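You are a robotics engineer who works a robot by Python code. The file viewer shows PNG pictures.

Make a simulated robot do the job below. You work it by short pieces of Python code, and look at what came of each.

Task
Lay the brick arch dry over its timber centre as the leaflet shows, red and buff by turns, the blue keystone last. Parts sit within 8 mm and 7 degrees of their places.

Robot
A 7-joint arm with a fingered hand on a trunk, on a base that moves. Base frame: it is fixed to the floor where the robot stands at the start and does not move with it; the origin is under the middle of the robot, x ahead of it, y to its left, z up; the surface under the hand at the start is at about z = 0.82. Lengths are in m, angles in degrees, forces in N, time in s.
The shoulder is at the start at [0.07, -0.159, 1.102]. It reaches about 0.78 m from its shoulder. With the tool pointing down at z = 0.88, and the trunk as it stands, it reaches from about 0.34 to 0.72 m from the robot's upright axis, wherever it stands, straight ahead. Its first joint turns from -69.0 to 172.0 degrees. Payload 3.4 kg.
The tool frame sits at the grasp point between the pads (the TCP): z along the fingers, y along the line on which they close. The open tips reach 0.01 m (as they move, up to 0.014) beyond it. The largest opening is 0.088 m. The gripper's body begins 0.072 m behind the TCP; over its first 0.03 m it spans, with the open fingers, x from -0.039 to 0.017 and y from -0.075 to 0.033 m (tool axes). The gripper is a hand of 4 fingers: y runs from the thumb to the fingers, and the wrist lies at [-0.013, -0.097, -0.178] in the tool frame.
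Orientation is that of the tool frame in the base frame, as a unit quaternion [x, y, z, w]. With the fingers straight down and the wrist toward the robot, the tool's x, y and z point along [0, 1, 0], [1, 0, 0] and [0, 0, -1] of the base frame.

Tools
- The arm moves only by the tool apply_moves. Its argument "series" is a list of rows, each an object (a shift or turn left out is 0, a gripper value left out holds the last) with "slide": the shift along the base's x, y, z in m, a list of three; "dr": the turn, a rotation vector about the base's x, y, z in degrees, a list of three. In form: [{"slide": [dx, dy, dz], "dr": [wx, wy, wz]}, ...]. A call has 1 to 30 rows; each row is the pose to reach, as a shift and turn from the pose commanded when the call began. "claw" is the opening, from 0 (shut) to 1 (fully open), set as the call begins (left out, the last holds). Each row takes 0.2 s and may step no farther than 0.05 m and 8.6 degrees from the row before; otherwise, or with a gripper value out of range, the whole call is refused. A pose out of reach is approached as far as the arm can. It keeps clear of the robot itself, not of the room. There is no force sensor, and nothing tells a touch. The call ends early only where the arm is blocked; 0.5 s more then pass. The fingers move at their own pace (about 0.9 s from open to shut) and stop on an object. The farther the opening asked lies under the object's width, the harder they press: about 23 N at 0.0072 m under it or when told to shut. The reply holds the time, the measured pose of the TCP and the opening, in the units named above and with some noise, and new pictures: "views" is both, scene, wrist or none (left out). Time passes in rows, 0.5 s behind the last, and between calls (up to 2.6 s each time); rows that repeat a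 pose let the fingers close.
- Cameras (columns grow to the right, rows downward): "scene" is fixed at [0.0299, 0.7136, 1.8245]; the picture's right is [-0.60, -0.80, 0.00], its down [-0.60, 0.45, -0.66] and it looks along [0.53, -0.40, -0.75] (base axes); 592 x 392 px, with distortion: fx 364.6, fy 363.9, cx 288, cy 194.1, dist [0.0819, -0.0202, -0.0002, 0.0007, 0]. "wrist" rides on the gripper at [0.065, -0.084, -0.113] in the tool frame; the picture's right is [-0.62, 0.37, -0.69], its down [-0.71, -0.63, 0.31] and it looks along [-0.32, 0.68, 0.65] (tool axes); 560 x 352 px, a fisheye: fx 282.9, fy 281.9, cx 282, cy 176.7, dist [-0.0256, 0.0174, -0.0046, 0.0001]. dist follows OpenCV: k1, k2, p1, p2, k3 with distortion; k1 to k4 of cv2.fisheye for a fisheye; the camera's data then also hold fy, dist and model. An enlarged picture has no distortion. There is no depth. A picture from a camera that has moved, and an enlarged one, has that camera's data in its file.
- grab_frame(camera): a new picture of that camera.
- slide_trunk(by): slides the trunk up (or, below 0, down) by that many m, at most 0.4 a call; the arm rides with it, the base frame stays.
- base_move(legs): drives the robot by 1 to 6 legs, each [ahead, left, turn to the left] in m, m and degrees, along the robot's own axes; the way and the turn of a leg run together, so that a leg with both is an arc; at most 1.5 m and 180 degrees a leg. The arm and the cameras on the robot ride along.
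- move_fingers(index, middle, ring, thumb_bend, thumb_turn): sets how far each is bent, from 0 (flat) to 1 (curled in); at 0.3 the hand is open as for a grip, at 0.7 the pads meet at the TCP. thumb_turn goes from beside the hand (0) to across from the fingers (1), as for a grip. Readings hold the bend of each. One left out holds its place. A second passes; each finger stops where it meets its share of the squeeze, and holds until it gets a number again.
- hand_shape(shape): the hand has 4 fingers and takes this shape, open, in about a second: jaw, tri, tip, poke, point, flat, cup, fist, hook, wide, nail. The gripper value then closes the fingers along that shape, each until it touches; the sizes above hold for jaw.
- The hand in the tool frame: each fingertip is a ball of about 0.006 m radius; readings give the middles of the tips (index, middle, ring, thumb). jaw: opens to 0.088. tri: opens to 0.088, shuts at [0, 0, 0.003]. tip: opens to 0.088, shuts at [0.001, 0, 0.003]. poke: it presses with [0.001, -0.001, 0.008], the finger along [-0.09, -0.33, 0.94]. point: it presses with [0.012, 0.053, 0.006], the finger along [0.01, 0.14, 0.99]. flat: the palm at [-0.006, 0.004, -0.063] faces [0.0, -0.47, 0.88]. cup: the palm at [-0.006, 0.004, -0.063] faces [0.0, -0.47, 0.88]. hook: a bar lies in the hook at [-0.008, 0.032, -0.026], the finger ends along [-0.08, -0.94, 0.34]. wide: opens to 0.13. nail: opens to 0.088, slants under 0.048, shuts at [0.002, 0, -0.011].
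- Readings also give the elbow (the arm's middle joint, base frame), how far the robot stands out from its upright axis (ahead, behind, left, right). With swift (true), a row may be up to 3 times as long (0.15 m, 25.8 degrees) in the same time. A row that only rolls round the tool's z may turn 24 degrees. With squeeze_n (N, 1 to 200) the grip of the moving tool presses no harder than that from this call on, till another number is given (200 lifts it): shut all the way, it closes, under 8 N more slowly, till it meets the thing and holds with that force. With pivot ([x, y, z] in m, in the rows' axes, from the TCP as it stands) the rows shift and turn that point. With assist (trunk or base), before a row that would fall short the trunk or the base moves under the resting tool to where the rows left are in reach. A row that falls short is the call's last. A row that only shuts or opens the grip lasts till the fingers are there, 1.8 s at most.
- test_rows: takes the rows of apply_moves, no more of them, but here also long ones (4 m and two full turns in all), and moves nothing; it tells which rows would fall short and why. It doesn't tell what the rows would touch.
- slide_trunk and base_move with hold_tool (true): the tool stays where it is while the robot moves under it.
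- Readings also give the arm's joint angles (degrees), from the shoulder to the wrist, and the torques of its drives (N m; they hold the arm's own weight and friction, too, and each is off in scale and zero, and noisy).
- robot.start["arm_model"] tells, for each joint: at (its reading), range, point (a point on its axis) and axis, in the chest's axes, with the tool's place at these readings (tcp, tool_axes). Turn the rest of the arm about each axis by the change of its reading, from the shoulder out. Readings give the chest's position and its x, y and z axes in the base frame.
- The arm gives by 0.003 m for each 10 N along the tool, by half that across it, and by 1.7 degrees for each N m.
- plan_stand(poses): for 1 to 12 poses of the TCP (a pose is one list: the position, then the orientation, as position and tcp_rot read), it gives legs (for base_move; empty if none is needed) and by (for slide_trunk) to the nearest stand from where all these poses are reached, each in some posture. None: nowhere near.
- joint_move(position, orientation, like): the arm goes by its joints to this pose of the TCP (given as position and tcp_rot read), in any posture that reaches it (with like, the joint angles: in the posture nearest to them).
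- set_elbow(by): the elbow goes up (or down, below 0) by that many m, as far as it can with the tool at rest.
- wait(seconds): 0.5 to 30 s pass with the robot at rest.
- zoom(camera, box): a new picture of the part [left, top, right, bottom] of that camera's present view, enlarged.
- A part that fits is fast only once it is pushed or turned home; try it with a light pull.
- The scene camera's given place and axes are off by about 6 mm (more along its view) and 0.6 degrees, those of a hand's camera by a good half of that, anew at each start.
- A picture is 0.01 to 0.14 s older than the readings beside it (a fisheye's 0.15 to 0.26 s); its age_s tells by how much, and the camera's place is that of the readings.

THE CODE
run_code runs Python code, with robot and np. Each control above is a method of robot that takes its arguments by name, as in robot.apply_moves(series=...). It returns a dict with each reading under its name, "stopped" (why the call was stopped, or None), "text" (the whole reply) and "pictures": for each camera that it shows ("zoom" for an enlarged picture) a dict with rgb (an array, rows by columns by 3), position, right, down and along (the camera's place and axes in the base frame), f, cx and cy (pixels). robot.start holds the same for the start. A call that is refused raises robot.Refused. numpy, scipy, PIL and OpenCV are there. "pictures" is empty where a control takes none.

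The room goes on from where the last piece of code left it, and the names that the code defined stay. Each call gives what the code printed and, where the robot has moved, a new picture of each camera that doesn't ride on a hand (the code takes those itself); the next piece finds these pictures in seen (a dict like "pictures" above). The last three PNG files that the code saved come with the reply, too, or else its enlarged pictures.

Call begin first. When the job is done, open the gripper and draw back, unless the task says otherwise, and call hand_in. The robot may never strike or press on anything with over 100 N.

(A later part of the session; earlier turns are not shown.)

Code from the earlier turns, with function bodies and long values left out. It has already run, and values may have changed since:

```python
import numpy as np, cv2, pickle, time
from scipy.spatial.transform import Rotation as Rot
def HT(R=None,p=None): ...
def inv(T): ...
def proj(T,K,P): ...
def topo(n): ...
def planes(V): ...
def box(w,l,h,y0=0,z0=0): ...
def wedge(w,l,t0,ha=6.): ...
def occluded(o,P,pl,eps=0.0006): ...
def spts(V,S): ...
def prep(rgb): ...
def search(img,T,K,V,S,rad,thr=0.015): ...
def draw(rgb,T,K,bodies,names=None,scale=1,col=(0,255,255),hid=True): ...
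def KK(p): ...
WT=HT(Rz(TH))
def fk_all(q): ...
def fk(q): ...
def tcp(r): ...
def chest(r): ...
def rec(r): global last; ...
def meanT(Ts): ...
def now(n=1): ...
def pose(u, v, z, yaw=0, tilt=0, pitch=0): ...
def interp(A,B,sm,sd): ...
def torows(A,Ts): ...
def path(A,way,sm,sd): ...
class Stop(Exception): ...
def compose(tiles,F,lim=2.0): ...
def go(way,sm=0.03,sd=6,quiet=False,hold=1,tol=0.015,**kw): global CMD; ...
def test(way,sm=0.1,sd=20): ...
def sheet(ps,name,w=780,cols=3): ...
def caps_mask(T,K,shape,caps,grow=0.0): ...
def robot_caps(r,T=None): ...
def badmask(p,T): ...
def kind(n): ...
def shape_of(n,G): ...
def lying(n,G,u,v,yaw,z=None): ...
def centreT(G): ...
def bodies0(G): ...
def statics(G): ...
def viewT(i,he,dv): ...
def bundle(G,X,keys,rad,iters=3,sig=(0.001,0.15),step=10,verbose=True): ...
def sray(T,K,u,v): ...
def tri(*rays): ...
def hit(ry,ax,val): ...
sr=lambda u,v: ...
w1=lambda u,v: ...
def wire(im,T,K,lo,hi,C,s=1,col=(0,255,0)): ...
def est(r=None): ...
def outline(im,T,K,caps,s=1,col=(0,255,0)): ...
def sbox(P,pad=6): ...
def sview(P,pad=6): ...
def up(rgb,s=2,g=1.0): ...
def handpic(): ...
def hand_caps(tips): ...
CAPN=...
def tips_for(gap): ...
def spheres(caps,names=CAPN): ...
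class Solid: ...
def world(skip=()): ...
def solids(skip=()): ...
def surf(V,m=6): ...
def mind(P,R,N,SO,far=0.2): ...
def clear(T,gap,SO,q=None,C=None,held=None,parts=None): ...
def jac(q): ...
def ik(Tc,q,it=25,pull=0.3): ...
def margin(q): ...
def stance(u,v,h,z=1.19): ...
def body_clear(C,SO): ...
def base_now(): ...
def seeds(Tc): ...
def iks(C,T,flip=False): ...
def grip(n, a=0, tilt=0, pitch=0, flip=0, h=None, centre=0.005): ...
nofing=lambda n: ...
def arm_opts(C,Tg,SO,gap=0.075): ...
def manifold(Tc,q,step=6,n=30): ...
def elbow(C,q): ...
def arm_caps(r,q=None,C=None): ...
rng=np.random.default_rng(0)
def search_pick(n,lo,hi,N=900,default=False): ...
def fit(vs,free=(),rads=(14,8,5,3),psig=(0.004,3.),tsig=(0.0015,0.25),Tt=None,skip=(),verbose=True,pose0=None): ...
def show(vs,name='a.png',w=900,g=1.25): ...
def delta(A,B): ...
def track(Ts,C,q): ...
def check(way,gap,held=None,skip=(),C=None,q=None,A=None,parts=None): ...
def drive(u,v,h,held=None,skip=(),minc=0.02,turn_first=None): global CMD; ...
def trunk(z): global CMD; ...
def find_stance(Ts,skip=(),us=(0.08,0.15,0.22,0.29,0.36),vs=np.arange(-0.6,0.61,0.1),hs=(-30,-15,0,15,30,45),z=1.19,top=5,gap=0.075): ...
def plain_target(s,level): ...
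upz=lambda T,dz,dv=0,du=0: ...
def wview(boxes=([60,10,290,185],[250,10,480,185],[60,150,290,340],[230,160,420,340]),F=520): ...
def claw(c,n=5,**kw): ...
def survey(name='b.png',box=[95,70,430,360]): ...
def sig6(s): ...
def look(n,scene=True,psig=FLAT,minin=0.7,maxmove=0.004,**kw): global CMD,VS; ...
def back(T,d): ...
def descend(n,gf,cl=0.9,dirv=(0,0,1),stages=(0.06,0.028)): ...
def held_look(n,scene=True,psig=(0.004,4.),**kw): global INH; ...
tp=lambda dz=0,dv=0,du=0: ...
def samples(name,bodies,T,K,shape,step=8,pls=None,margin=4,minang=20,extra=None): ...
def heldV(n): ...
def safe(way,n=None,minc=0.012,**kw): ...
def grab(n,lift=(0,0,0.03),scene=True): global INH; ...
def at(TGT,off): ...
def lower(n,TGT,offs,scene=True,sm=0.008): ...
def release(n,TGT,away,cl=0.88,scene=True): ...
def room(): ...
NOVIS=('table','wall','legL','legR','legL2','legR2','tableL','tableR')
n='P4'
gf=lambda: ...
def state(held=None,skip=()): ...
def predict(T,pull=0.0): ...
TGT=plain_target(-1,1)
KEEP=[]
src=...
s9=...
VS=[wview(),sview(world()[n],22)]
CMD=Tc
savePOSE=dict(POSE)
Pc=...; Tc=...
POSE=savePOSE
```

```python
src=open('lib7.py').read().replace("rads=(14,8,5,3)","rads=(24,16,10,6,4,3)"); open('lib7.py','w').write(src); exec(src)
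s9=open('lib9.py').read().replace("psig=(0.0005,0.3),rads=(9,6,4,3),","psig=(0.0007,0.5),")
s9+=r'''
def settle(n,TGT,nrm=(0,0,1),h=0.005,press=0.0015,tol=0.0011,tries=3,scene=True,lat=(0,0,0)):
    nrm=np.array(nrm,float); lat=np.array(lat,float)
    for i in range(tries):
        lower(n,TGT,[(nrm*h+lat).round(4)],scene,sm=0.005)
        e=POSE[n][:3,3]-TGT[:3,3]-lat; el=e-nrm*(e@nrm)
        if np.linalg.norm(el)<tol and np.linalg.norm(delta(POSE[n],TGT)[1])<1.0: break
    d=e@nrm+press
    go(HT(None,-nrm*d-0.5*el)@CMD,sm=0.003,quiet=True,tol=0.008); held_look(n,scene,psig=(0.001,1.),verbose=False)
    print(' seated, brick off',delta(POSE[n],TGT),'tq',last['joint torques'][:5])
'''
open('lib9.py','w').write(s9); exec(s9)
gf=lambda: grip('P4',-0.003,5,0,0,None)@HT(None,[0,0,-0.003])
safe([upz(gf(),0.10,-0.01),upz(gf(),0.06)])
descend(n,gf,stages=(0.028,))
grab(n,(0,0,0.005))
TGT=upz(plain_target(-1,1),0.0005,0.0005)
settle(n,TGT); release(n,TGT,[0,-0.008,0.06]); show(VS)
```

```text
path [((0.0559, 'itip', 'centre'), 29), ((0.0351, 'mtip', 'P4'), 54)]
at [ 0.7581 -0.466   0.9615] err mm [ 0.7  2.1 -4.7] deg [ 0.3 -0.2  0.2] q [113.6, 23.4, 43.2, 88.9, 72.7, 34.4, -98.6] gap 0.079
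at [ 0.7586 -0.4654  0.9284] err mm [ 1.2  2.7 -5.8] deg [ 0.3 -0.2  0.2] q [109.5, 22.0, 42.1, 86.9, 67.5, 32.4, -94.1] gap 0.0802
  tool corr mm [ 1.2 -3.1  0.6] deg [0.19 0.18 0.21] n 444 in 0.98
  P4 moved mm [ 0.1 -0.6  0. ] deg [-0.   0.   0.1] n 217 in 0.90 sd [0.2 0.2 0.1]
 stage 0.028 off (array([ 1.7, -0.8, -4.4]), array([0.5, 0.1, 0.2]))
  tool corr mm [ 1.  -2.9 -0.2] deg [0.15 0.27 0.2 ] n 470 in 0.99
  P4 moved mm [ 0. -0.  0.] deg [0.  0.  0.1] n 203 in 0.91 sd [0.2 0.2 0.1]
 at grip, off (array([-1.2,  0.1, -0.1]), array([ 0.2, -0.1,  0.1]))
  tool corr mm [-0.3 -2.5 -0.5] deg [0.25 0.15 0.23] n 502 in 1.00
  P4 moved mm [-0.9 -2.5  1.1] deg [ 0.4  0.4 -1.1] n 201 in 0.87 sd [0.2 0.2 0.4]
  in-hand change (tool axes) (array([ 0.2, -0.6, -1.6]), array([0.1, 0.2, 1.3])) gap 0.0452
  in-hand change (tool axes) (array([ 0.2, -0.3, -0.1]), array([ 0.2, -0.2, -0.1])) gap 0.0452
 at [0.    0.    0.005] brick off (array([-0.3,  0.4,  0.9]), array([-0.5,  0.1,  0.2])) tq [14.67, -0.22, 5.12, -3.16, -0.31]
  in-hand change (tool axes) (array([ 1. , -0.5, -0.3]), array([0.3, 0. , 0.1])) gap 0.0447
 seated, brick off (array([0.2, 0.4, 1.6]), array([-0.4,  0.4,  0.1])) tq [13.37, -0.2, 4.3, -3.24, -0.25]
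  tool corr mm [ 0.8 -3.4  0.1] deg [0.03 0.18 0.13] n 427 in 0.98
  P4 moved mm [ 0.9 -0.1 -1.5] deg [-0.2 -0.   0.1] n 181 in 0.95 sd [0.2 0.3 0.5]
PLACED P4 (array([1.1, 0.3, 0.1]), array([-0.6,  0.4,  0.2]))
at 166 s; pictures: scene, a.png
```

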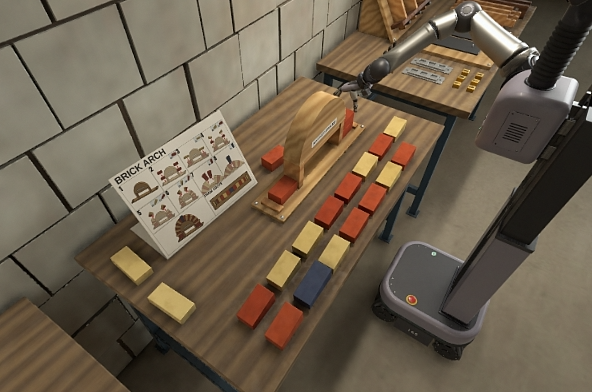

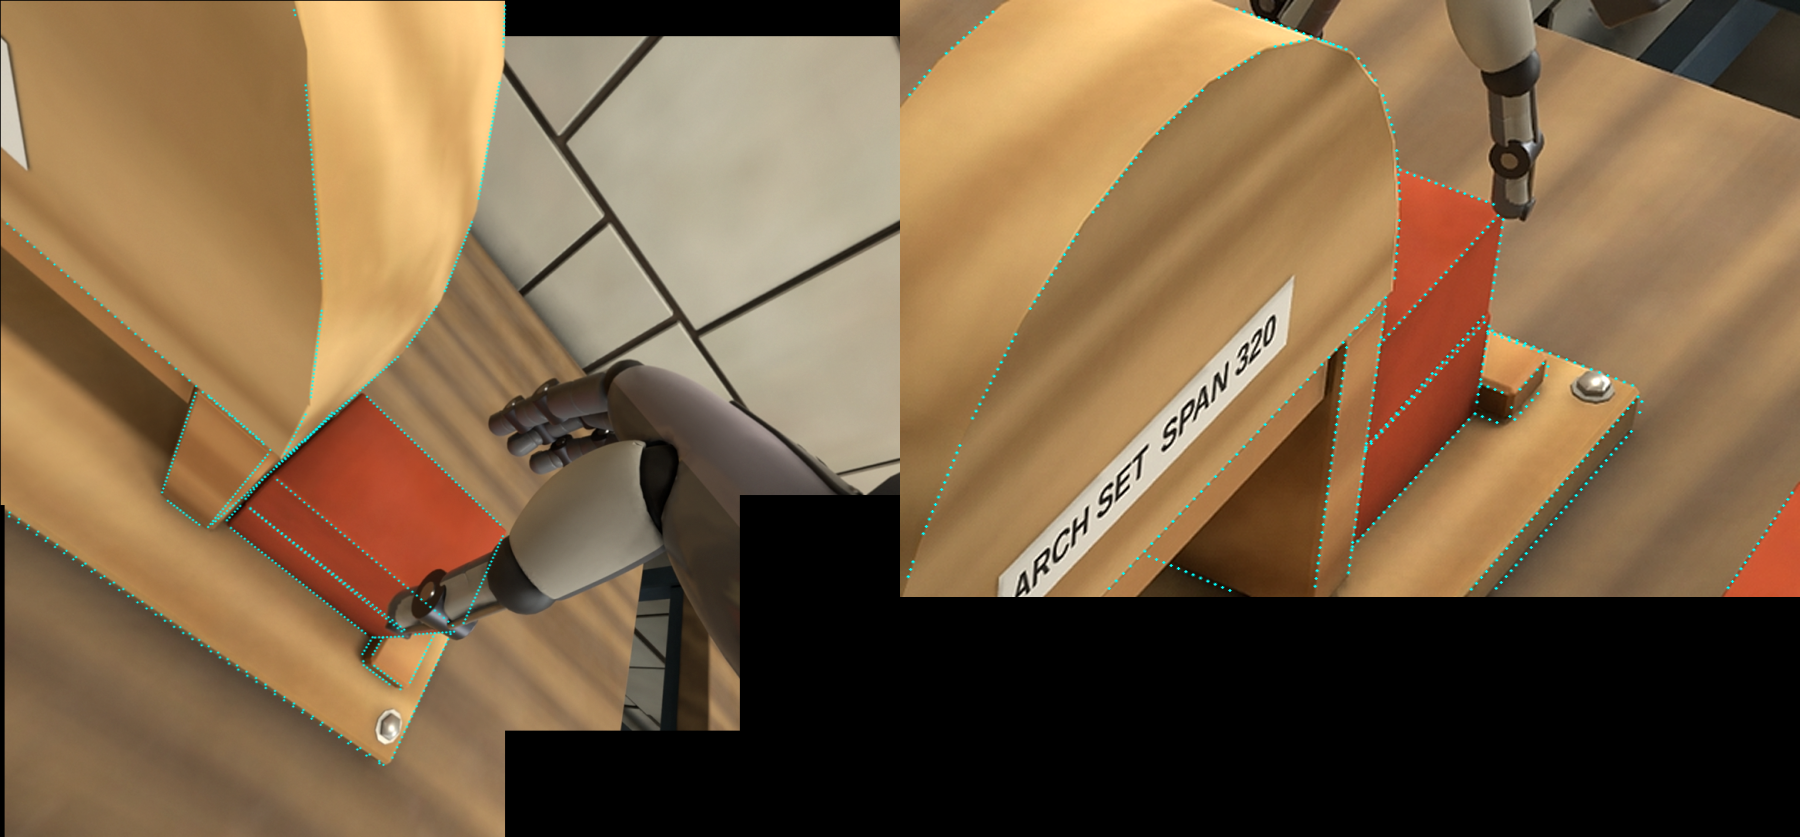

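```python
POSE['P4']=HT(TGT[:3,:3],POSE['P4'][:3,3])
n='P3'; gf=lambda: grip('P3',0.012,-38,11,0,0.028)
SO=solids()
print([clear(upz(gf(),d),0.077,SO,parts=nofing) for d in (0.25,0.2,0.15,0.1,0.05,0)],clear(gf(),0.077,SO))
for b in [(0.33,-0.02,28),(0.36,0.05,20),(0.38,0.1,10),(0.36,0.12,15),(0.33,0.1,25),(0.38,0.13,0)]:
    C=stance(*b,1.2); q,e=iks(C,upz(gf(),0.22)); ms=manifold(inv(C)@upz(gf(),0.22),q,8,20); z0=elbow(C,q)[2]
    out=[]
    for q1 in ms[::2]:
        qq=q1; w=(1,); mg=99
        for d in np.linspace(0.22,0,12):
            qq,e=ik(inv(C)@upz(gf(),d),qq,it=6,pull=0); w=min(w,mind(*spheres(arm_caps(None,qq,C),CAPN[-2:]),SO)); mg=min(mg,margin(qq))
        out.append((w[0],round(mg),round(elbow(C,q1)[2]-z0,3),qq.round(0).tolist()))
    print(b,body_clear(C,SO),q.round(0)); print('   ',*sorted(out,reverse=True)[:3],sep='\n    ')
```

```text
[(0.1134, 'palm', 'leaflet'), (0.09, 'flange', 'centre'), (0.0636, 'flange', 'centre'), (0.0472, 'flange', 'centre'), (0.0386, 'flange', 'centre'), (0.0214, 'palm', 'P3')] (0.0033, 'tdist', 'P3')
(0.33, -0.02, 28) (0.0692, 'col', 'table') [ 111.   70.   69.  106.   57.  109. -126.]
   
    (0.0344, 21, np.float64(0.187), [109.0, 4.0, -16.0, 93.0, 102.0, 30.0, -89.0])
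    (0.0318, 19, np.float64(0.184), [112.0, 14.0, -7.0, 93.0, 91.0, 40.0, -87.0])
    (0.0277, 18, np.float64(0.173), [112.0, 23.0, 1.0, 93.0, 82.0, 49.0, -88.0])
(0.36, 0.05, 20) (0.0621, 'col', 'table') [ 110.   72.   71.  111.   54.  107. -130.]
   
    (0.0351, 17, np.float64(0.2), [112.0, 7.0, -13.0, 98.0, 83.0, 32.0, -79.0])
    (0.0333, 16, np.float64(0.194), [114.0, 18.0, -4.0, 98.0, 76.0, 43.0, -82.0])
    (0.0284, 15, np.float64(0.179), [114.0, 27.0, 4.0, 98.0, 70.0, 52.0, -86.0])
(0.38, 0.1, 10) (0.0704, 'col', 'table') [ 110.   67.   71.  110.   55.  102. -133.]
   
    (0.0351, 19, np.float64(0.192), [112.0, 2.0, -11.0, 97.0, 77.0, 31.0, -78.0])
    (0.0351, 17, np.float64(0.19), [110.0, -3.0, -15.0, 97.0, 80.0, 26.0, -76.0])
    (0.0336, 18, np.float64(0.186), [113.0, 13.0, -1.0, 97.0, 71.0, 42.0, -83.0])
(0.36, 0.12, 15) (0.0285, 'base', 'legL') [ 108.   75.   73.  108.   51.  101. -139.]
   
    (0.0351, 19, np.float64(0.202), [111.0, 10.0, -15.0, 95.0, 75.0, 29.0, -79.0])
    (0.0341, 17, np.float64(0.196), [113.0, 21.0, -6.0, 95.0, 69.0, 39.0, -84.0])
    (0.0293, 15, np.float64(0.182), [113.0, 30.0, 2.0, 95.0, 65.0, 47.0, -89.0])
(0.33, 0.1, 25) (0.0251, 'base', 'legL') [ 108.   84.   76.  106.   48.  102. -142.]
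   
    (0.0302, 11, np.float64(0.19), [115.0, 37.0, -5.0, 93.0, 68.0, 44.0, -90.0])
    (0.0257, 8, np.float64(0.166), [116.0, 44.0, 2.0, 93.0, 63.0, 51.0, -94.0])
    (0.0184, 6, np.float64(0.136), [114.0, 52.0, 10.0, 93.0, 58.0, 57.0, -99.0])
(0.38, 0.13, 0) (0.069, 'base', 'legL') [ 107.   55.   72.  103.   56.   97. -136.]
   
    (0.0351, 18, np.float64(0.171), [110.0, -3.0, -7.0, 90.0, 82.0, 31.0, -87.0])
    (0.0351, 16, np.float64(0.168), [110.0, -3.0, -7.0, 90.0, 82.0, 31.0, -87.0])
    (0.0337, 23, np.float64(0.168), [110.0, 2.0, -2.0, 90.0, 78.0, 36.0, -89.0])
at 166 s; pictures: none, as the robot has not moved
```

```python
gf=lambda: grip('P3',0.012,-38,11,0,0.028)
safe([upz(CMD,0.10,-0.02),pose(0.64,-0.55,1.2,-10,-10)])
drive(0.15,0.10,10)
drive(0.38,0.10,10); state()
safe([upz(gf(),0.33),upz(gf(),0.22)]); state()
rec(robot.set_elbow(by=0.2)); state(); print(delta(est(),CMD))
for d in (0.16,0.12,0.08,0.04,0): print(d,predict(upz(gf(),d)))
```

```text
path [((0.0469, 'mtip', 'P4'), 52), ((0.0996, 'itip', 'centre'), 19)]
at [ 0.6391 -0.5468  1.1995] err mm [-0.9  3.2 -0.5] deg [-0.3 -0.2 -0.3] q [154.3, 35.7, 46.6, 110.2, 97.8, 72.1, -113.2] gap 0.0757
base [ 0.1459  0.095  10.9   ] sweep (0.0607, 'base', 'legR')
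base [0.3837 0.0983 9.7   ] sweep (0.0644, 'base', 'legL')
  tcp [0.8884 0.0501 1.1982] elbow [ 0.627  -0.1708  1.4059] chest z 1.199 arm (0.2, '', '') hand (0.2, '', '') q [154.2, 35.6, 46.6, 110.1, 97.7, 72.0, -113.2]
 path [((0.0957, 'ttip', 'centre'), 8), ((0.0517, 'tdist', 'centre'), 9)]
at [ 0.8935 -0.1636  1.0682] err mm [-2.4  1.8  3.1] deg [-0.1 -0.1 -0.1] q [147.8, 45.4, 20.7, 112.5, 75.6, 78.5, -120.7] gap 0.0757
  tcp [ 0.8936 -0.165   1.0686] elbow [ 0.6435 -0.2154  1.3591] chest z 1.201 arm (0.1465, 'fore', 'centre') hand (0.1041, 'palm', 'leaflet') q [147.8, 45.4, 20.7, 112.5, 75.6, 78.5, -120.7]
  tcp [ 0.8935 -0.1657  1.0682] elbow [ 0.6382 -0.0766  1.4335] chest z 1.201 arm (0.1505, 'fore', 'centre') hand (0.1041, 'flange', 'centre') q [153.2, 10.7, -5.0, 112.5, 99.7, 44.6, -119.2]
(array([-2.3, -0.3,  3.1]), array([-0.1,  0. , -0. ]))
0.16 ((0.1046, 'fore', 'centre'), array([ 143.,    9.,   -6.,  112.,   91.,   39., -106.]))
0.12 ((0.0801, 'fore', 'centre'), array([135.,   8.,  -7., 110.,  86.,  38., -97.]))
0.08 ((0.0598, 'fore', 'centre'), array([128.,   7.,  -7., 107.,  81.,  37., -89.]))
0.04 ((0.0442, 'fore', 'centre'), array([120.,   7.,  -6., 104.,  76.,  37., -83.]))
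0 ((0.0351, 'fore', 'centre'), array([113.,   7.,  -5.,  99.,  73.,  38., -79.]))
at 180 s; pictures: scene
```

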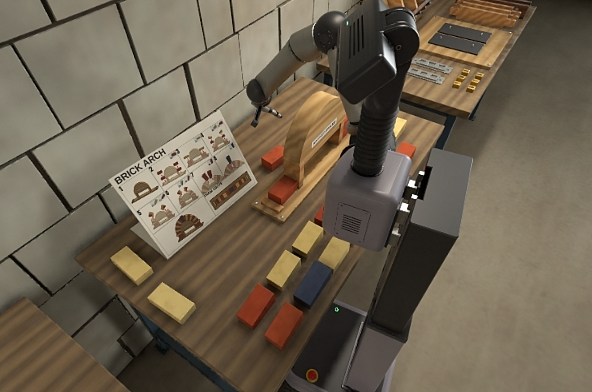

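```python
go(upz(gf(),0.14),sm=0.015,quiet=True,tol=0.008); state()
for d in (0.08,0.04):
    go(upz(gf(),d),sm=0.012,quiet=True,tol=0.008); state(); look(n)
assert predict(gf())[0][0]>0.018
go(upz(gf(),0.018),sm=0.008,quiet=True,tol=0.006); state()
go(gf(),sm=0.006,quiet=True,tol=0.006); state(); look(n); print(delta(CMD,gf()))
show(VS)
```

```text
tcp [ 0.8938 -0.1656  0.9856] elbow [ 0.6874 -0.0596  1.3918] chest z 1.2 arm (0.0919, 'fore', 'centre') hand (0.058, 'flange', 'centre') q [139.6, 8.7, -6.0, 111.7, 88.0, 39.4, -101.2]
  tcp [ 0.8944 -0.1675  0.9258] elbow [ 0.7196 -0.0494  1.3504] chest z 1.2 arm (0.0583, 'fore', 'centre') hand (0.0417, 'flange', 'centre') q [128.6, 7.7, -6.4, 108.1, 80.1, 37.6, -89.2]
  tool corr mm [ 1.5 -0.1  0.3] deg [ 0.04  0.02 -0.03] n 252 in 0.92
  P3 moved mm [ 0.2 -0.3 -0.1] deg [ 0.  -0.  -0.5] n 262 in 0.93 sd [0.2 0.2 0.1]
  tcp [ 0.8945 -0.1653  0.8852] elbow [ 0.7381 -0.0457  1.3163] chest z 1.2 arm (0.0452, 'fore', 'centre') hand (0.0375, 'flange', 'centre') q [120.6, 7.7, -5.5, 103.6, 77.3, 38.0, -84.1]
  tool corr mm [ 2.7 -0.3 -0.2] deg [ 0.12 -0.21  0.04] n 201 in 0.96
  P3 moved mm [-0.   0.4 -0.1] deg [ 0.  -0.  -0.1] n 249 in 0.92 sd [0.2 0.2 0.1]
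  tcp [ 0.8937 -0.1653  0.8626] elbow [ 0.7454 -0.0442  1.298 ] chest z 1.2 arm (0.039, 'fore', 'centre') hand (0.0338, 'flange', 'centre') q [116.5, 7.7, -5.1, 101.5, 75.1, 38.2, -80.8]
  tcp [ 0.893  -0.1641  0.8449] elbow [ 0.7509 -0.0426  1.2823] chest z 1.2 arm (0.0354, 'fore', 'centre') hand (0.0214, 'palm', 'P3') q [113.1, 7.6, -4.7, 99.4, 73.8, 38.5, -78.8]
  tool corr mm [ 1.8 -0.5 -0.4] deg [ 0.21 -0.11 -0.02] n 153 in 0.95
  P3 moved mm [ 0. -0. -0.] deg [ 0. -0. -0.] n 181 in 0.91 sd [0.2 0.3 0.1]
(array([-1.5,  0.9, -0.6]), array([ 0.1, -0. , -0. ]))
at 187 s; pictures: scene, a.png
```

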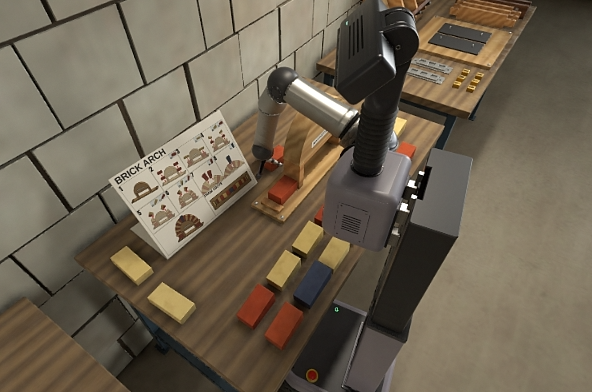

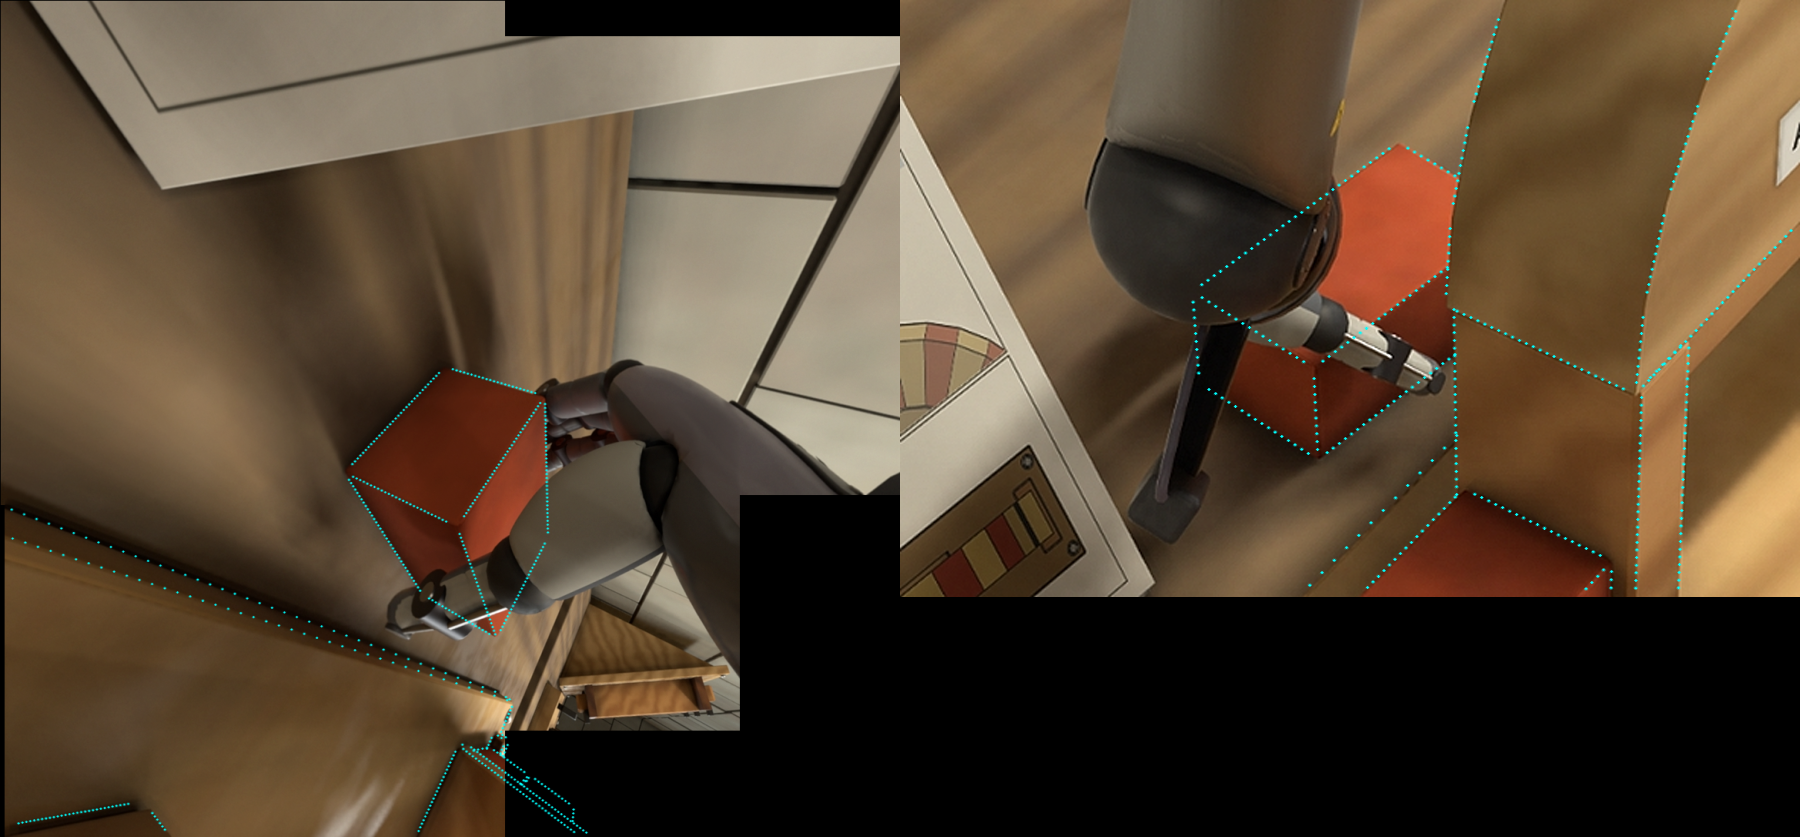

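```python
grab(n,(0,0,0.015)); print(last['fingertips']); state(skip=[n]); va=VS
go(upz(CMD,0.06),sm=0.012,quiet=True); state(skip=[n])
go(upz(CMD,0.12),sm=0.02,quiet=True); state(skip=[n])
held_look(n)
TGT=upz(plain_target(1,1),0.0005,-0.0005)
safe([at(TGT,[0.10,0.02,0.16])],n); state(skip=[n])
drive(0.22,0.14,5,heldV(n),[n],turn_first=False); state(skip=[n])
held_look(n); show(VS)
```

```text
tool corr mm [ 1.1 -0.6 -1.1] deg [ 0.5  -0.15  0.1 ] n 124 in 0.90
  P3 moved mm [ 0.7  1.1 -0.9] deg [ 3.4 -0.5 -2.3] n 181 in 0.96 sd [0.2 0.5 0.5]
  in-hand change (tool axes) (array([ 1.1, -0.8, -1.1]), array([1.5, 3.3, 1.3])) gap 0.048
[[0.0064, 0.0351, 0.0034], [-0.0083, 0.0343, 0.0023], [-0.0236, 0.0336, 0.0012], [0.0007, -0.0287, 0.0015]]
  tcp [ 0.8934 -0.1644  0.8605] elbow [ 0.7464 -0.0433  1.2969] chest z 1.2 arm (0.0391, 'fore', 'centre') hand (0.0335, 'flange', 'centre') q [116.2, 7.8, -5.1, 101.4, 74.6, 38.0, -80.4]
  tcp [ 0.8933 -0.1637  0.9201] elbow [ 0.7223 -0.0473  1.3467] chest z 1.2 arm (0.0593, 'fore', 'centre') hand (0.0418, 'flange', 'centre') q [127.6, 7.7, -5.9, 107.6, 80.4, 37.8, -88.8]
  tcp [ 0.8936 -0.1646  1.0418] elbow [ 0.6545 -0.0695  1.4227] chest z 1.201 arm (0.1313, 'fore', 'centre') hand (0.0875, 'flange', 'centre') q [149.2, 9.7, -5.5, 112.7, 97.1, 42.4, -113.9]
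  tool corr mm [ 1.7 -0.5 -2.1] deg [ 0.38 -0.18  0.03] n 202 in 0.90
  P3 moved mm [ 1.7 -1.7 -2.4] deg [0.7 0.8 0.5] n 221 in 0.95 sd [0.4 0.6 0.5]
  in-hand change (tool axes) (array([-0.8,  0.4,  0.9]), array([ 0.5,  0. , -1. ])) gap 0.0477
 path [((0.0437, 'held', 'centre'), 14)]
at [ 0.8596 -0.0031  1.0662] err mm [-0.1  2.7  0.9] deg [-0.5 -0.  -0.2] q [153.3, -5.7, 17.2, 116.4, 108.7, 54.0, -109.5] gap 0.0476
  tcp [ 0.8602 -0.0042  1.0668] elbow [0.6241 0.013  1.4368] chest z 1.201 arm (0.2, '', '') hand (0.1272, 'palm', 'leaflet') q [153.3, -5.7, 17.2, 116.4, 108.7, 54.0, -109.5]
base [0.2228 0.1412 5.5   ] sweep (0.0319, 'base', 'legL')
  tcp [0.6857 0.0017 1.0651] elbow [0.4513 0.0369 1.4347] chest z 1.199 arm (0.2, '', '') hand (0.1577, 'palm', 'centre') q [153.3, -5.6, 17.2, 116.4, 108.7, 54.0, -109.6]
  tool corr mm [ 0.4 -0.8  0.5] deg [ 0.06  0.21 -0.03] n 1010 in 0.90
  P3 moved mm [-0.1  0.9  0.4] deg [ 1.8 -0.3 -1.3] n 186 in 0.87 sd [0.3 0.5 0.4]
  in-hand change (tool axes) (array([ 1.3, -0.7, -0.9]), array([0.5, 2. , 0.9])) gap 0.0473
at 198 s; pictures: scene, a.png
```

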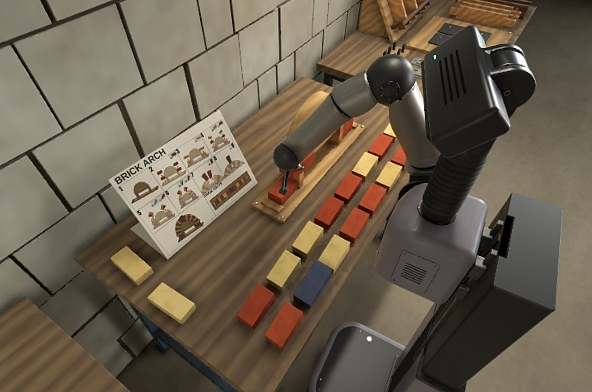

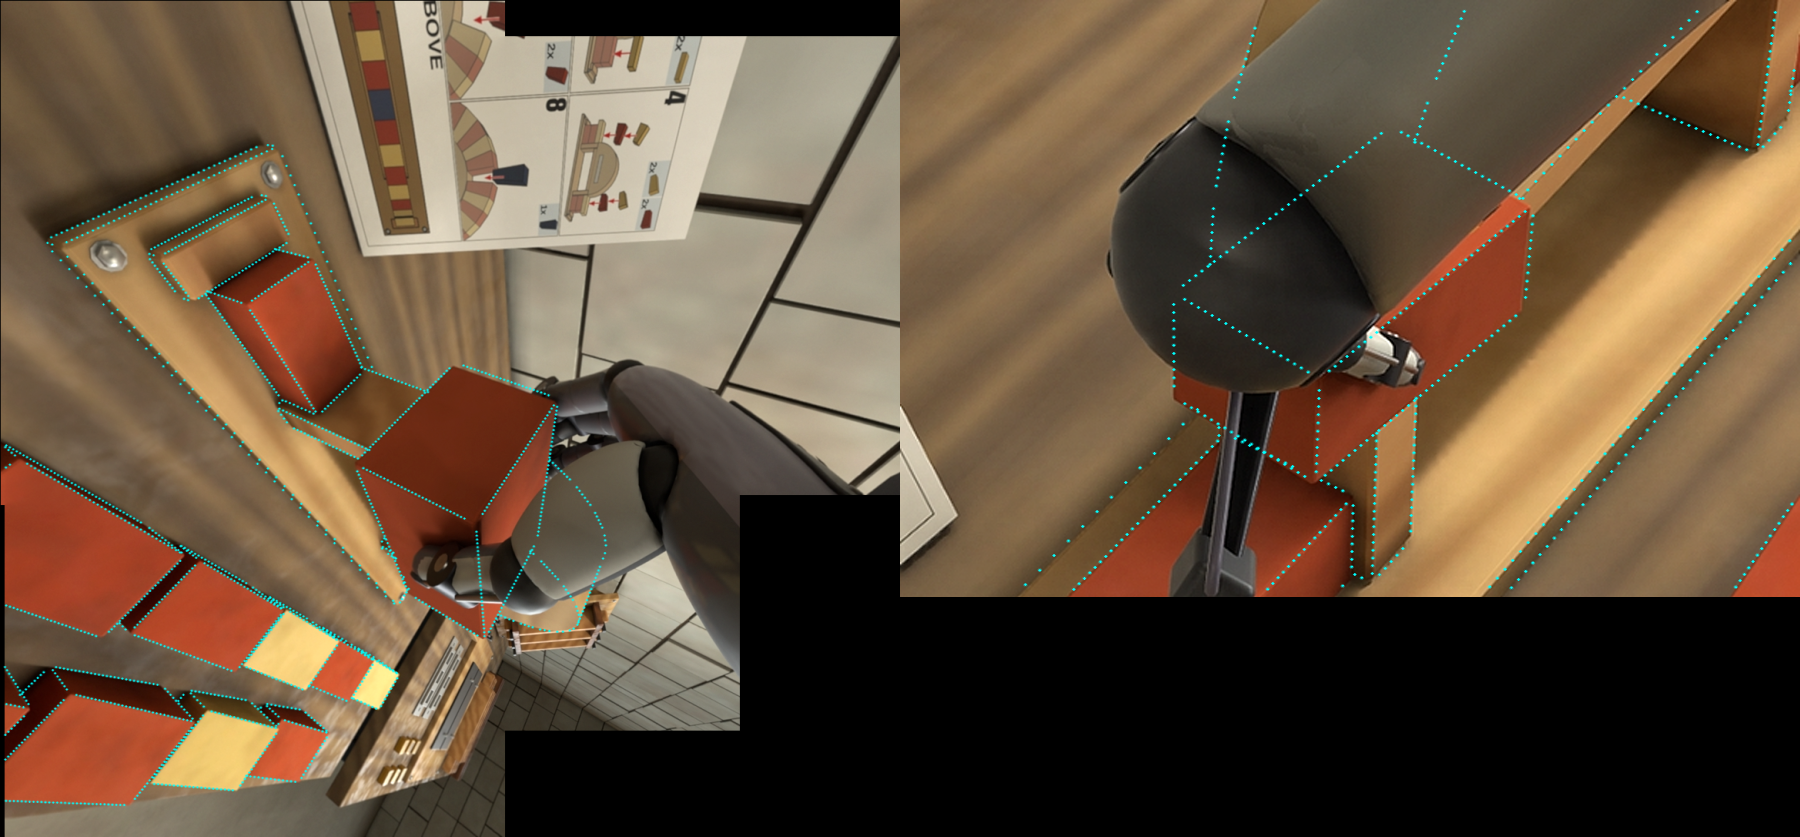

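```python
rec(robot.set_elbow(by=-0.04)); state(skip=[n]); CMD=est()
safe([at(TGT,[0,0.025,0.11]),at(TGT,[0,0.015,0.05])],n,minc=0.008)
held_look(n); print(delta(POSE[n],TGT))
lower(n,TGT,[[0,0.006,0.02]])
settle(n,TGT); show(VS)
```

```text
tcp [0.6859 0.0012 1.0664] elbow [ 0.4997 -0.0699  1.397 ] chest z 1.201 arm (0.2, '', '') hand (0.158, 'palm', 'centre') q [141.4, 18.8, 34.6, 116.4, 89.2, 79.8, -105.1]
 path [((0.0279, 'held', 'centre'), 21), ((0.0144, 'held', 'centre'), 20)]
at [ 0.7586 -0.0111  0.9541] err mm [-1.3  1.3 -0.8] deg [ 0.2 -0.  -0. ] q [120.7, 13.7, 27.7, 99.2, 75.2, 68.1, -104.8] gap 0.0471
  tool corr mm [ 1.2 -0.2 -1.3] deg [-0.09  0.05  0.08] n 831 in 0.93
  P3 moved mm [ 1.2 -1.6 -1.9] deg [ 1.   1.3 -0.1] n 175 in 0.85 sd [0.3 0.5 0.4]
  in-hand change (tool axes) (array([-0.6,  0.1,  1.4]), array([ 1. ,  1. , -0.8])) gap 0.0471
(array([ 1. , 13.5, 46.8]), array([ 1.1,  1.3, -0.2]))
  in-hand change (tool axes) (array([ 0.3, -0.2, -0.1]), array([0.2, 0.2, 0.2])) gap 0.0471
 at [0, 0.006, 0.02] brick off (array([0.9, 1.1, 0.9]), array([ 0.3,  0.1, -0.1])) tq [13.07, -0.5, 2.25, -3.06, -0.63]
  in-hand change (tool axes) (array([0.6, 0. , 0. ]), array([0.2, 0.7, 1.1])) gap 0.0471
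 at [0.    0.    0.005] brick off (array([-1.3,  1.1,  0. ]), array([ 0.5, -0.7, -1.1])) tq [13.23, 0.49, 1.4, -3.46, -0.68]
  in-hand change (tool axes) (array([ 0.2, -0.1, -0.1]), array([-0.1,  0. ,  0.4])) gap 0.0468
 at [0.    0.    0.005] brick off (array([-1.5,  0.6, -0.2]), array([ 0.2, -0.2, -0.4])) tq [13.94, 0.42, 0.92, -4.15, -0.77]
  in-hand change (tool axes) (array([ 0.2, -0.1, -0.3]), array([-0.2,  0.1, -0.2])) gap 0.0468
 at [0.    0.    0.005] brick off (array([-0.8,  0.8,  0.2]), array([ 0.1, -0.2,  0. ])) tq [13.92, 0.38, 0.49, -3.94, -0.9]
  in-hand change (tool axes) (array([-0.3,  0.1, -0.4]), array([ 0.3,  0.3, -0.8])) gap 0.0466
 seated, brick off (array([1.5, 0.7, 1.6]), array([0.2, 0.4, 0.7])) tq [10.55, 0.57, 0.29, -2.69, -0.11]
at 207 s; pictures: scene, a.png
```

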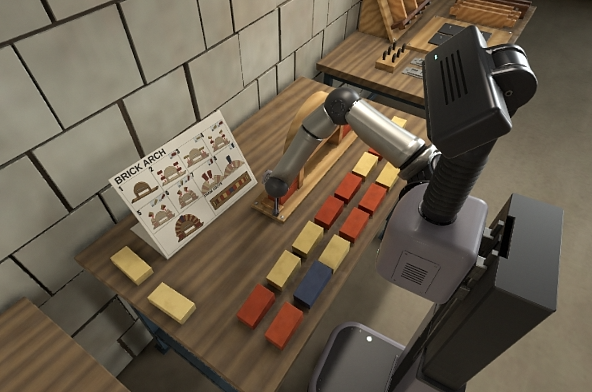

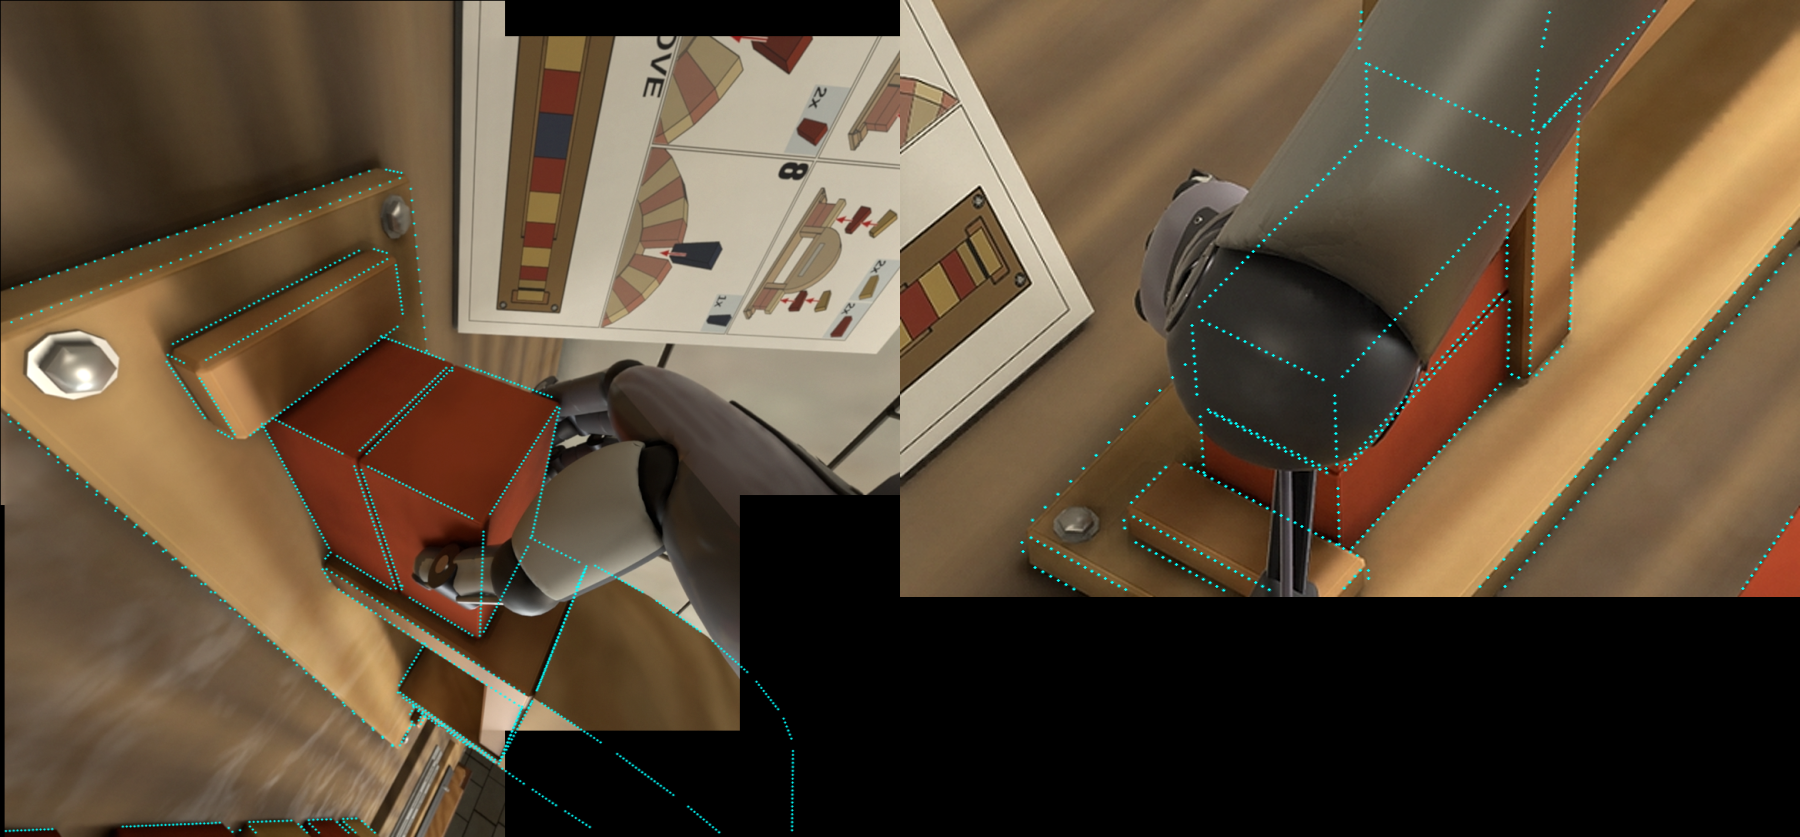

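```python
release(n,TGT,[0,0.035,0.05]); POSE[n]=HT(TGT[:3,:3],POSE[n][:3,3]); show(VS)
def search2(gfun,n,lo,hi,N=500,lift=0.1):
    SO=solids([n]); SOb={k:v for k,v in SO.items() if k in NOVIS}
    def f(x):
        u,v,h,z=x[-4:]; C=stance(u,v,h,z); b=body_clear(C,SO if z<1.05 else SOb)
        if b[0]<0.04: return -1+b[0],None
        Tg=gfun(*x[:-4]); q,e=iks(C,Tg)
        if e>0.001: return -0.5-e,None
        c=clear(Tg,0.078,SO,q,C,parts=nofing); cf=clear(Tg,0.078,SO)
        return min(min(c[0],0.04),margin(q)/600,cf[0]*5,(q[3]-10)/600)-0.00015*abs(x[1])-0.2*abs(x[0]),(c,cf,q.round(0).tolist(),b)
    lo=np.array(lo,float);hi=np.array(hi,float); pop=[]
    for i in range(N):
        x=lo+(hi-lo)*rng.random(len(lo)) if i<N//2 else np.clip(pop[rng.integers(min(6,len(pop)))][1]+(hi-lo)*rng.normal(size=len(lo))*0.07,lo,hi)
        s,info=f(x); pop.append((round(s,4),x,info)); pop.sort(key=lambda z:-z[0])
    return pop[:3]
for fl,tl in ((0,(0,45)),(180,(-45,0))):
    print(fl,*search2(lambda a,t: grip('I1',a,t,0,fl,0.019),'I1',[-0.012,tl[0],0.1,-0.1,-30,1.03],[0.0,tl[1],0.42,0.8,80,1.2],900),sep='\n')
```

```text
tool corr mm [ 1.4  0.5 -0.8] deg [ 0.05  0.09 -0.02] n 738 in 0.90
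  P3 moved mm [-0.1 -1.6 -1.4] deg [ 0.1 -0.6  0.8] n 199 in 0.91 sd [0.2 0.4 0.4]
PLACED P3 (array([ 1.4, -0.8,  0.2]), array([ 0.3, -0.2,  1.5]))
0
(np.float64(0.0118), array([-0.0056, 26.9417,  0.1705,  0.6378, 47.1815,  1.0502]), ((0.0546, 'palm', 'leaflet'), (0.0034, 'rtip', 'table'), [88.0, 64.0, 72.0, 30.0, 61.0, 73.0, -53.0], (0.0446, 'base', 'legL2')))
(np.float64(0.0118), array([-0.0033, 27.1685,  0.1649,  0.6159, 55.7693,  1.0588]), ((0.0542, 'palm', 'leaflet'), (0.0033, 'rtip', 'table'), [87.0, 72.0, 70.0, 28.0, 65.0, 70.0, -53.0], (0.0414, 'base', 'legL2')))
(np.float64(0.0112), array([-0.0032, 27.8055,  0.1586,  0.594 , 58.5581,  1.0522]), ((0.0543, 'palm', 'leaflet'), (0.0032, 'rtip', 'table'), [86.0, 72.0, 71.0, 25.0, 65.0, 71.0, -53.0], (0.0552, 'base', 'legL')))
180
(np.float64(0.0234), array([ -0.0031, -29.0828,   0.2579,   0.2136,  39.8341,   1.1273]), ((0.0284, 'flange', 'leaflet'), (0.0058, 'itip', 'table'), [84.0, 38.0, 70.0, 49.0, 107.0, 24.0, 131.0], (0.05, 'base', 'legL')))
(np.float64(0.0234), array([ -0.0033, -29.6395,   0.2751,   0.1793,  33.5809,   1.1277]), ((0.0292, 'flange', 'leaflet'), (0.0057, 'itip', 'table'), [82.0, 22.0, 74.0, 39.0, 103.0, 26.0, 132.0], (0.0474, 'base', 'legL')))
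(np.float64(0.0234), array([ -0.0034, -29.5632,   0.2551,   0.1861,  41.609 ,   1.1048]), ((0.0292, 'flange', 'leaflet'), (0.0057, 'itip', 'table'), [86.0, 37.0, 72.0, 47.0, 104.0, 27.0, 134.0], (0.0697, 'base', 'legL')))
at 213 s; pictures: scene, a.png
```

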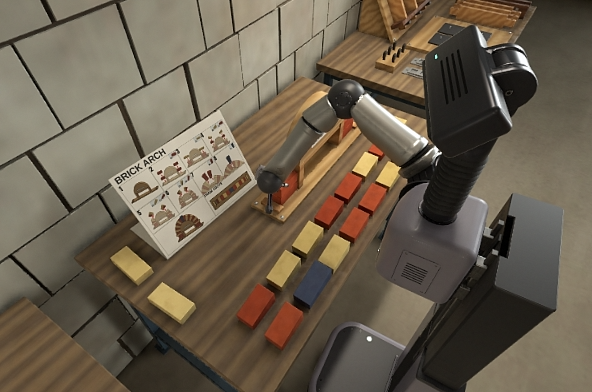

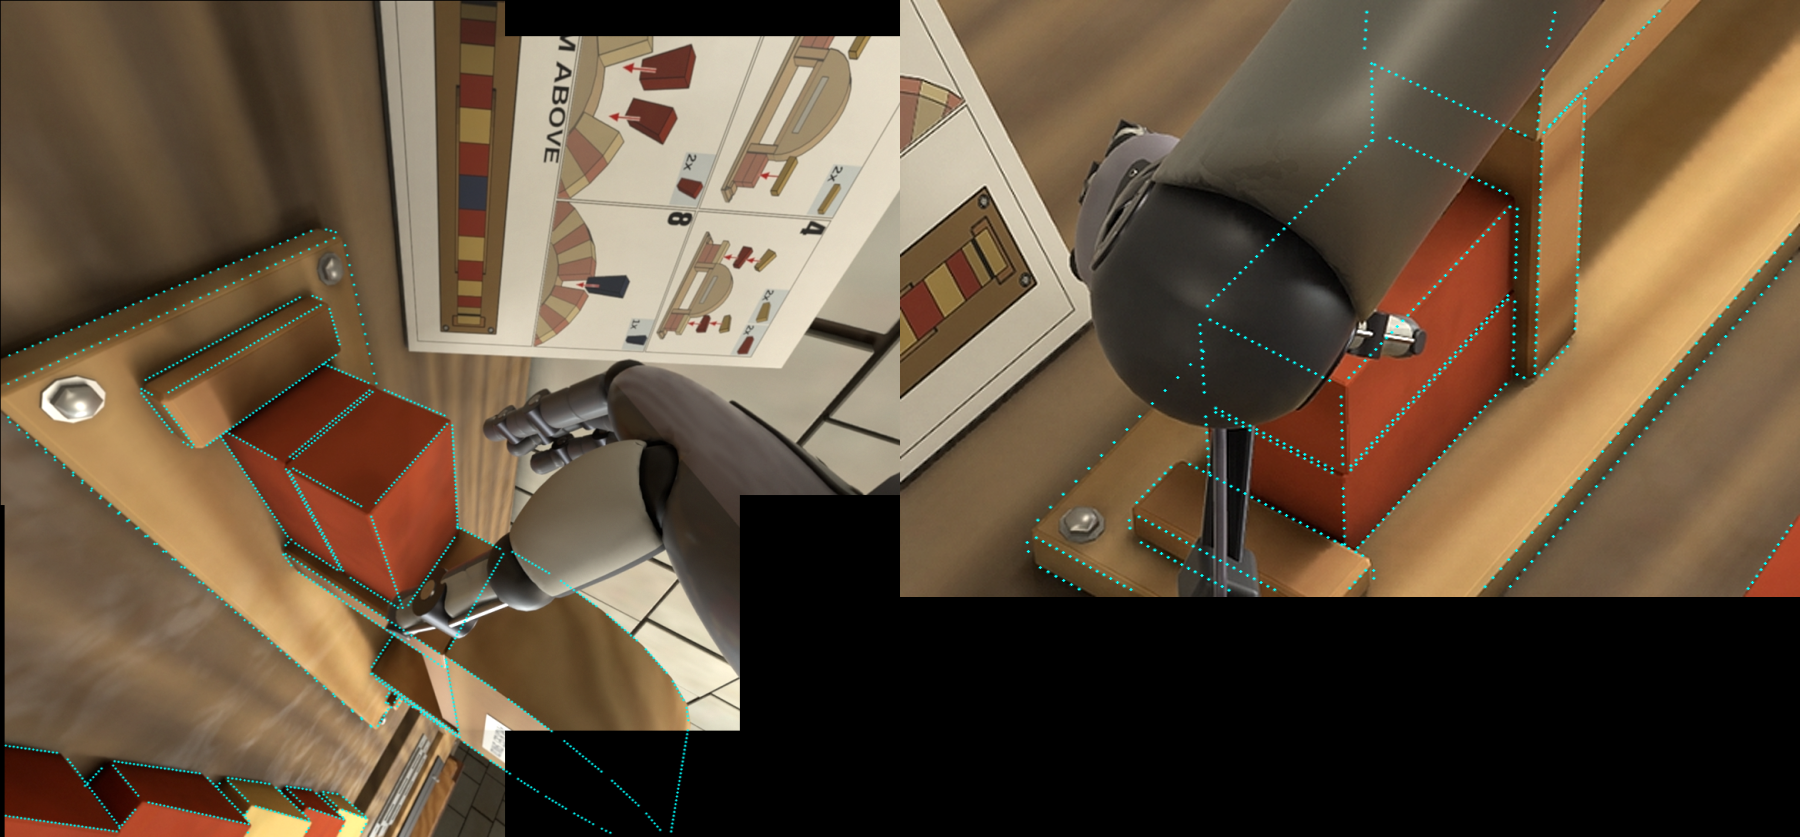

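```python
FLIP=True
def iks(C,T,flip=None):
    Tc=inv(C)@T; s=seeds(Tc); return ik(Tc,s[1 if (FLIP if flip is None else flip) else 0])
def jmove(T,like):
    global CMD
    Tw=WT@T; rec(robot.joint_move(position=[float(x) for x in Tw[:3,3]],orientation=[float(x) for x in Rot.from_matrix(Tw[:3,:3]).as_quat()],like=[float(x) for x in like])); CMD=est(); print(delta(CMD,T),last['joint angles'])
safe([upz(CMD,0.10,0.04),pose(0.62,0.18,1.12,0)])
drive(0.2,0.15,30)
Ta=pose(0.68,0.33,1.12,45,10); safe(Ta); state()
qf,e=iks(chest(last),Ta); print(qf,e)
q0=np.array(last['joint angles']); SO=solids(); C=chest(last)
print(min(clear(C@fk(q0+(qf-q0)*s),0.08,SO,q0+(qf-q0)*s,C) for s in np.linspace(0,1,30)))
jmove(Ta,qf); state()
for tl in (0,8):
    g2=grip('I2',0,tl,0,180,0.018); print(tl,clear(g2,0.08,solids(['I2'])),find_stance([g2,upz(g2,0.12)],['I2'],top=3,us=(0.15,0.2,0.25),vs=(0.1,0.15,0.2,0.3),hs=(20,30,40,50)))
```

```text
path [((0.0312, 'itip', 'P3'), 16), ((0.1284, 'itip', 'P3'), 15)]
at [0.6197 0.1816 1.1204] err mm [-0.3  1.6  0.4] deg [-0.1 -0.2  0.1] q [147.7, 25.3, 58.1, 128.8, 91.7, 64.2, -78.2] gap 0.0789
base [ 0.1954  0.1475 29.5   ] sweep (0.0391, 'base', 'legL')
 path [((0.1985, 'upper', 'centre'), 16)]
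at [0.6802 0.3314 1.1184] err mm [ 0.2  1.4 -1.6] deg [0.1 0.1 0.1] q [135.2, 48.3, 52.3, 111.3, 97.0, 45.1, -132.0] gap 0.0789
  tcp [0.6807 0.3311 1.1188] elbow [ 0.5678 -0.0493  1.3336] chest z 1.202 arm (0.2, '', '') hand (0.2, '', '') q [135.2, 48.3, 52.3, 111.3, 97.0, 45.1, -132.0]
[112.4876  54.8244  80.2132 111.4767 -94.1141 -60.0498  48.4277] 6.101205535390093e-08
(0.1955, 'upper', 'centre')
(array([ 0.3, -0. ,  0.6]), array([-0.1, -0. ,  0. ])) [110.3, 54.9, 83.1, 111.4, -94.9, -61.6, 48.3]
  tcp [0.6803 0.33   1.1206] elbow [ 0.5932 -0.0565  1.2623] chest z 1.202 arm (0.191, 'upper', 'centre') hand (0.2, '', '') q [110.3, 54.9, 83.1, 111.4, -94.9, -61.6, 48.3]
0 (0.008, 'mtip', 'table') [(np.float64(51.9), (0.15, 0.3, 50), [[82, 61, 62, 57, -30, -42, -77], [97, 70, 69, 69, -51, -53, -57]]), (np.float64(48.3), (0.2, 0.2, 40), [[80, 35, 69, 51, -45, -38, -59], [94, 42, 71, 65, -55, -47, -43]]), (np.float64(46.6), (0.2, 0.15, 50), [[80, 41, 68, 50, -43, -37, -57], [94, 49, 71, 64, -56, -46, -40]])]
8 (0.0075, 'mtip', 'table') [(49.2, (0.2, 0.2, 50), [[80, 47, 67, 51, -33, -44, -64], [95, 56, 70, 65, -47, -53, -46]]), (np.float64(48.0), (0.25, 0.2, 40), [[82, 38, 67, 62, -43, -38, -52], [95, 45, 70, 73, -53, -47, -37]]), (np.float64(46.3), (0.25, 0.15, 50), [[82, 44, 66, 60, -41, -36, -51], [96, 52, 69, 72, -54, -46, -34]])]
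at 225 s; pictures: scene
```

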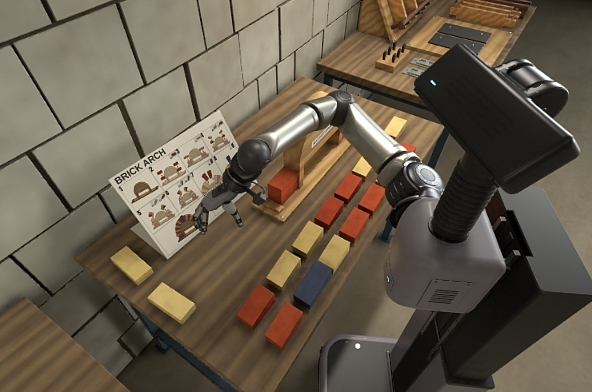

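```python
n='I2'; gf=lambda: grip('I2',0,5,0,180,0.0175)
drive(0.23,0.19,42)
safe([upz(gf(),0.16),upz(gf(),0.07)])
descend(n,gf,stages=(0.06,0.026)); grab(n); show(VS)
```

```text
base [ 0.2333  0.1878 41.9   ] sweep (0.0875, 'base', 'legL')
 path [((0.1393, 'mtip', 'I2'), 35), ((0.051, 'mtip', 'I2'), 66)]
at [0.7873 0.467  0.9098] err mm [ 1.1 -2.9  1.6] deg [ 0.  -0.2 -0.1] q [78.5, 45.5, 86.7, 67.5, -66.2, -47.1, -38.5] gap 0.0789
  tool corr mm [-0.3  2.2  0.5] deg [0.32 0.1  0.02] n 48 in 1.00
  I2 moved mm [-0.1  0.  -0. ] deg [-0.  -0.   0.1] n 241 in 0.98 sd [0.2 0.1 0.1]
 stage 0.06 off (array([ 0.8, -0.4,  2.5]), array([ 0.4, -0.1, -0.2]))
  tool corr mm [-0.2  1.6  0.9] deg [0.31 0.13 0.04] n 46 in 1.00
  I2 moved mm [-0.  0. -0.] deg [-0.  -0.   0.1] n 224 in 0.96 sd [0.2 0.1 0.1]
 stage 0.026 off (array([-1.5,  0.7,  3. ]), array([ 0.3,  0.1, -0.1]))
  tool corr mm [-0.8  1.7  0.1] deg [0.22 0.11 0.07] n 40 in 1.00
  I2 moved mm [ 0.  0. -0.] deg [-0. -0.  0.] n 216 in 1.00 sd [0.2 0.2 0.1]
 at grip, off (array([-0.2, -1.2, -2.8]), array([-0.3,  0.2,  0.3]))
  tool corr mm [-0.9  1.1 -1.2] deg [0.12 0.13 0.06] n 46 in 1.00
  I2 moved mm [-1.5  1.9  0.1] deg [ 0.2  0.9 -2.8] n 191 in 0.97 sd [0.5 0.2 0.8]
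  in-hand change (tool axes) (array([ 0.7,  0.8, -1.3]), array([-0.3,  0.8,  2.8])) gap 0.0505
at 237 s; pictures: scene, a.png
```

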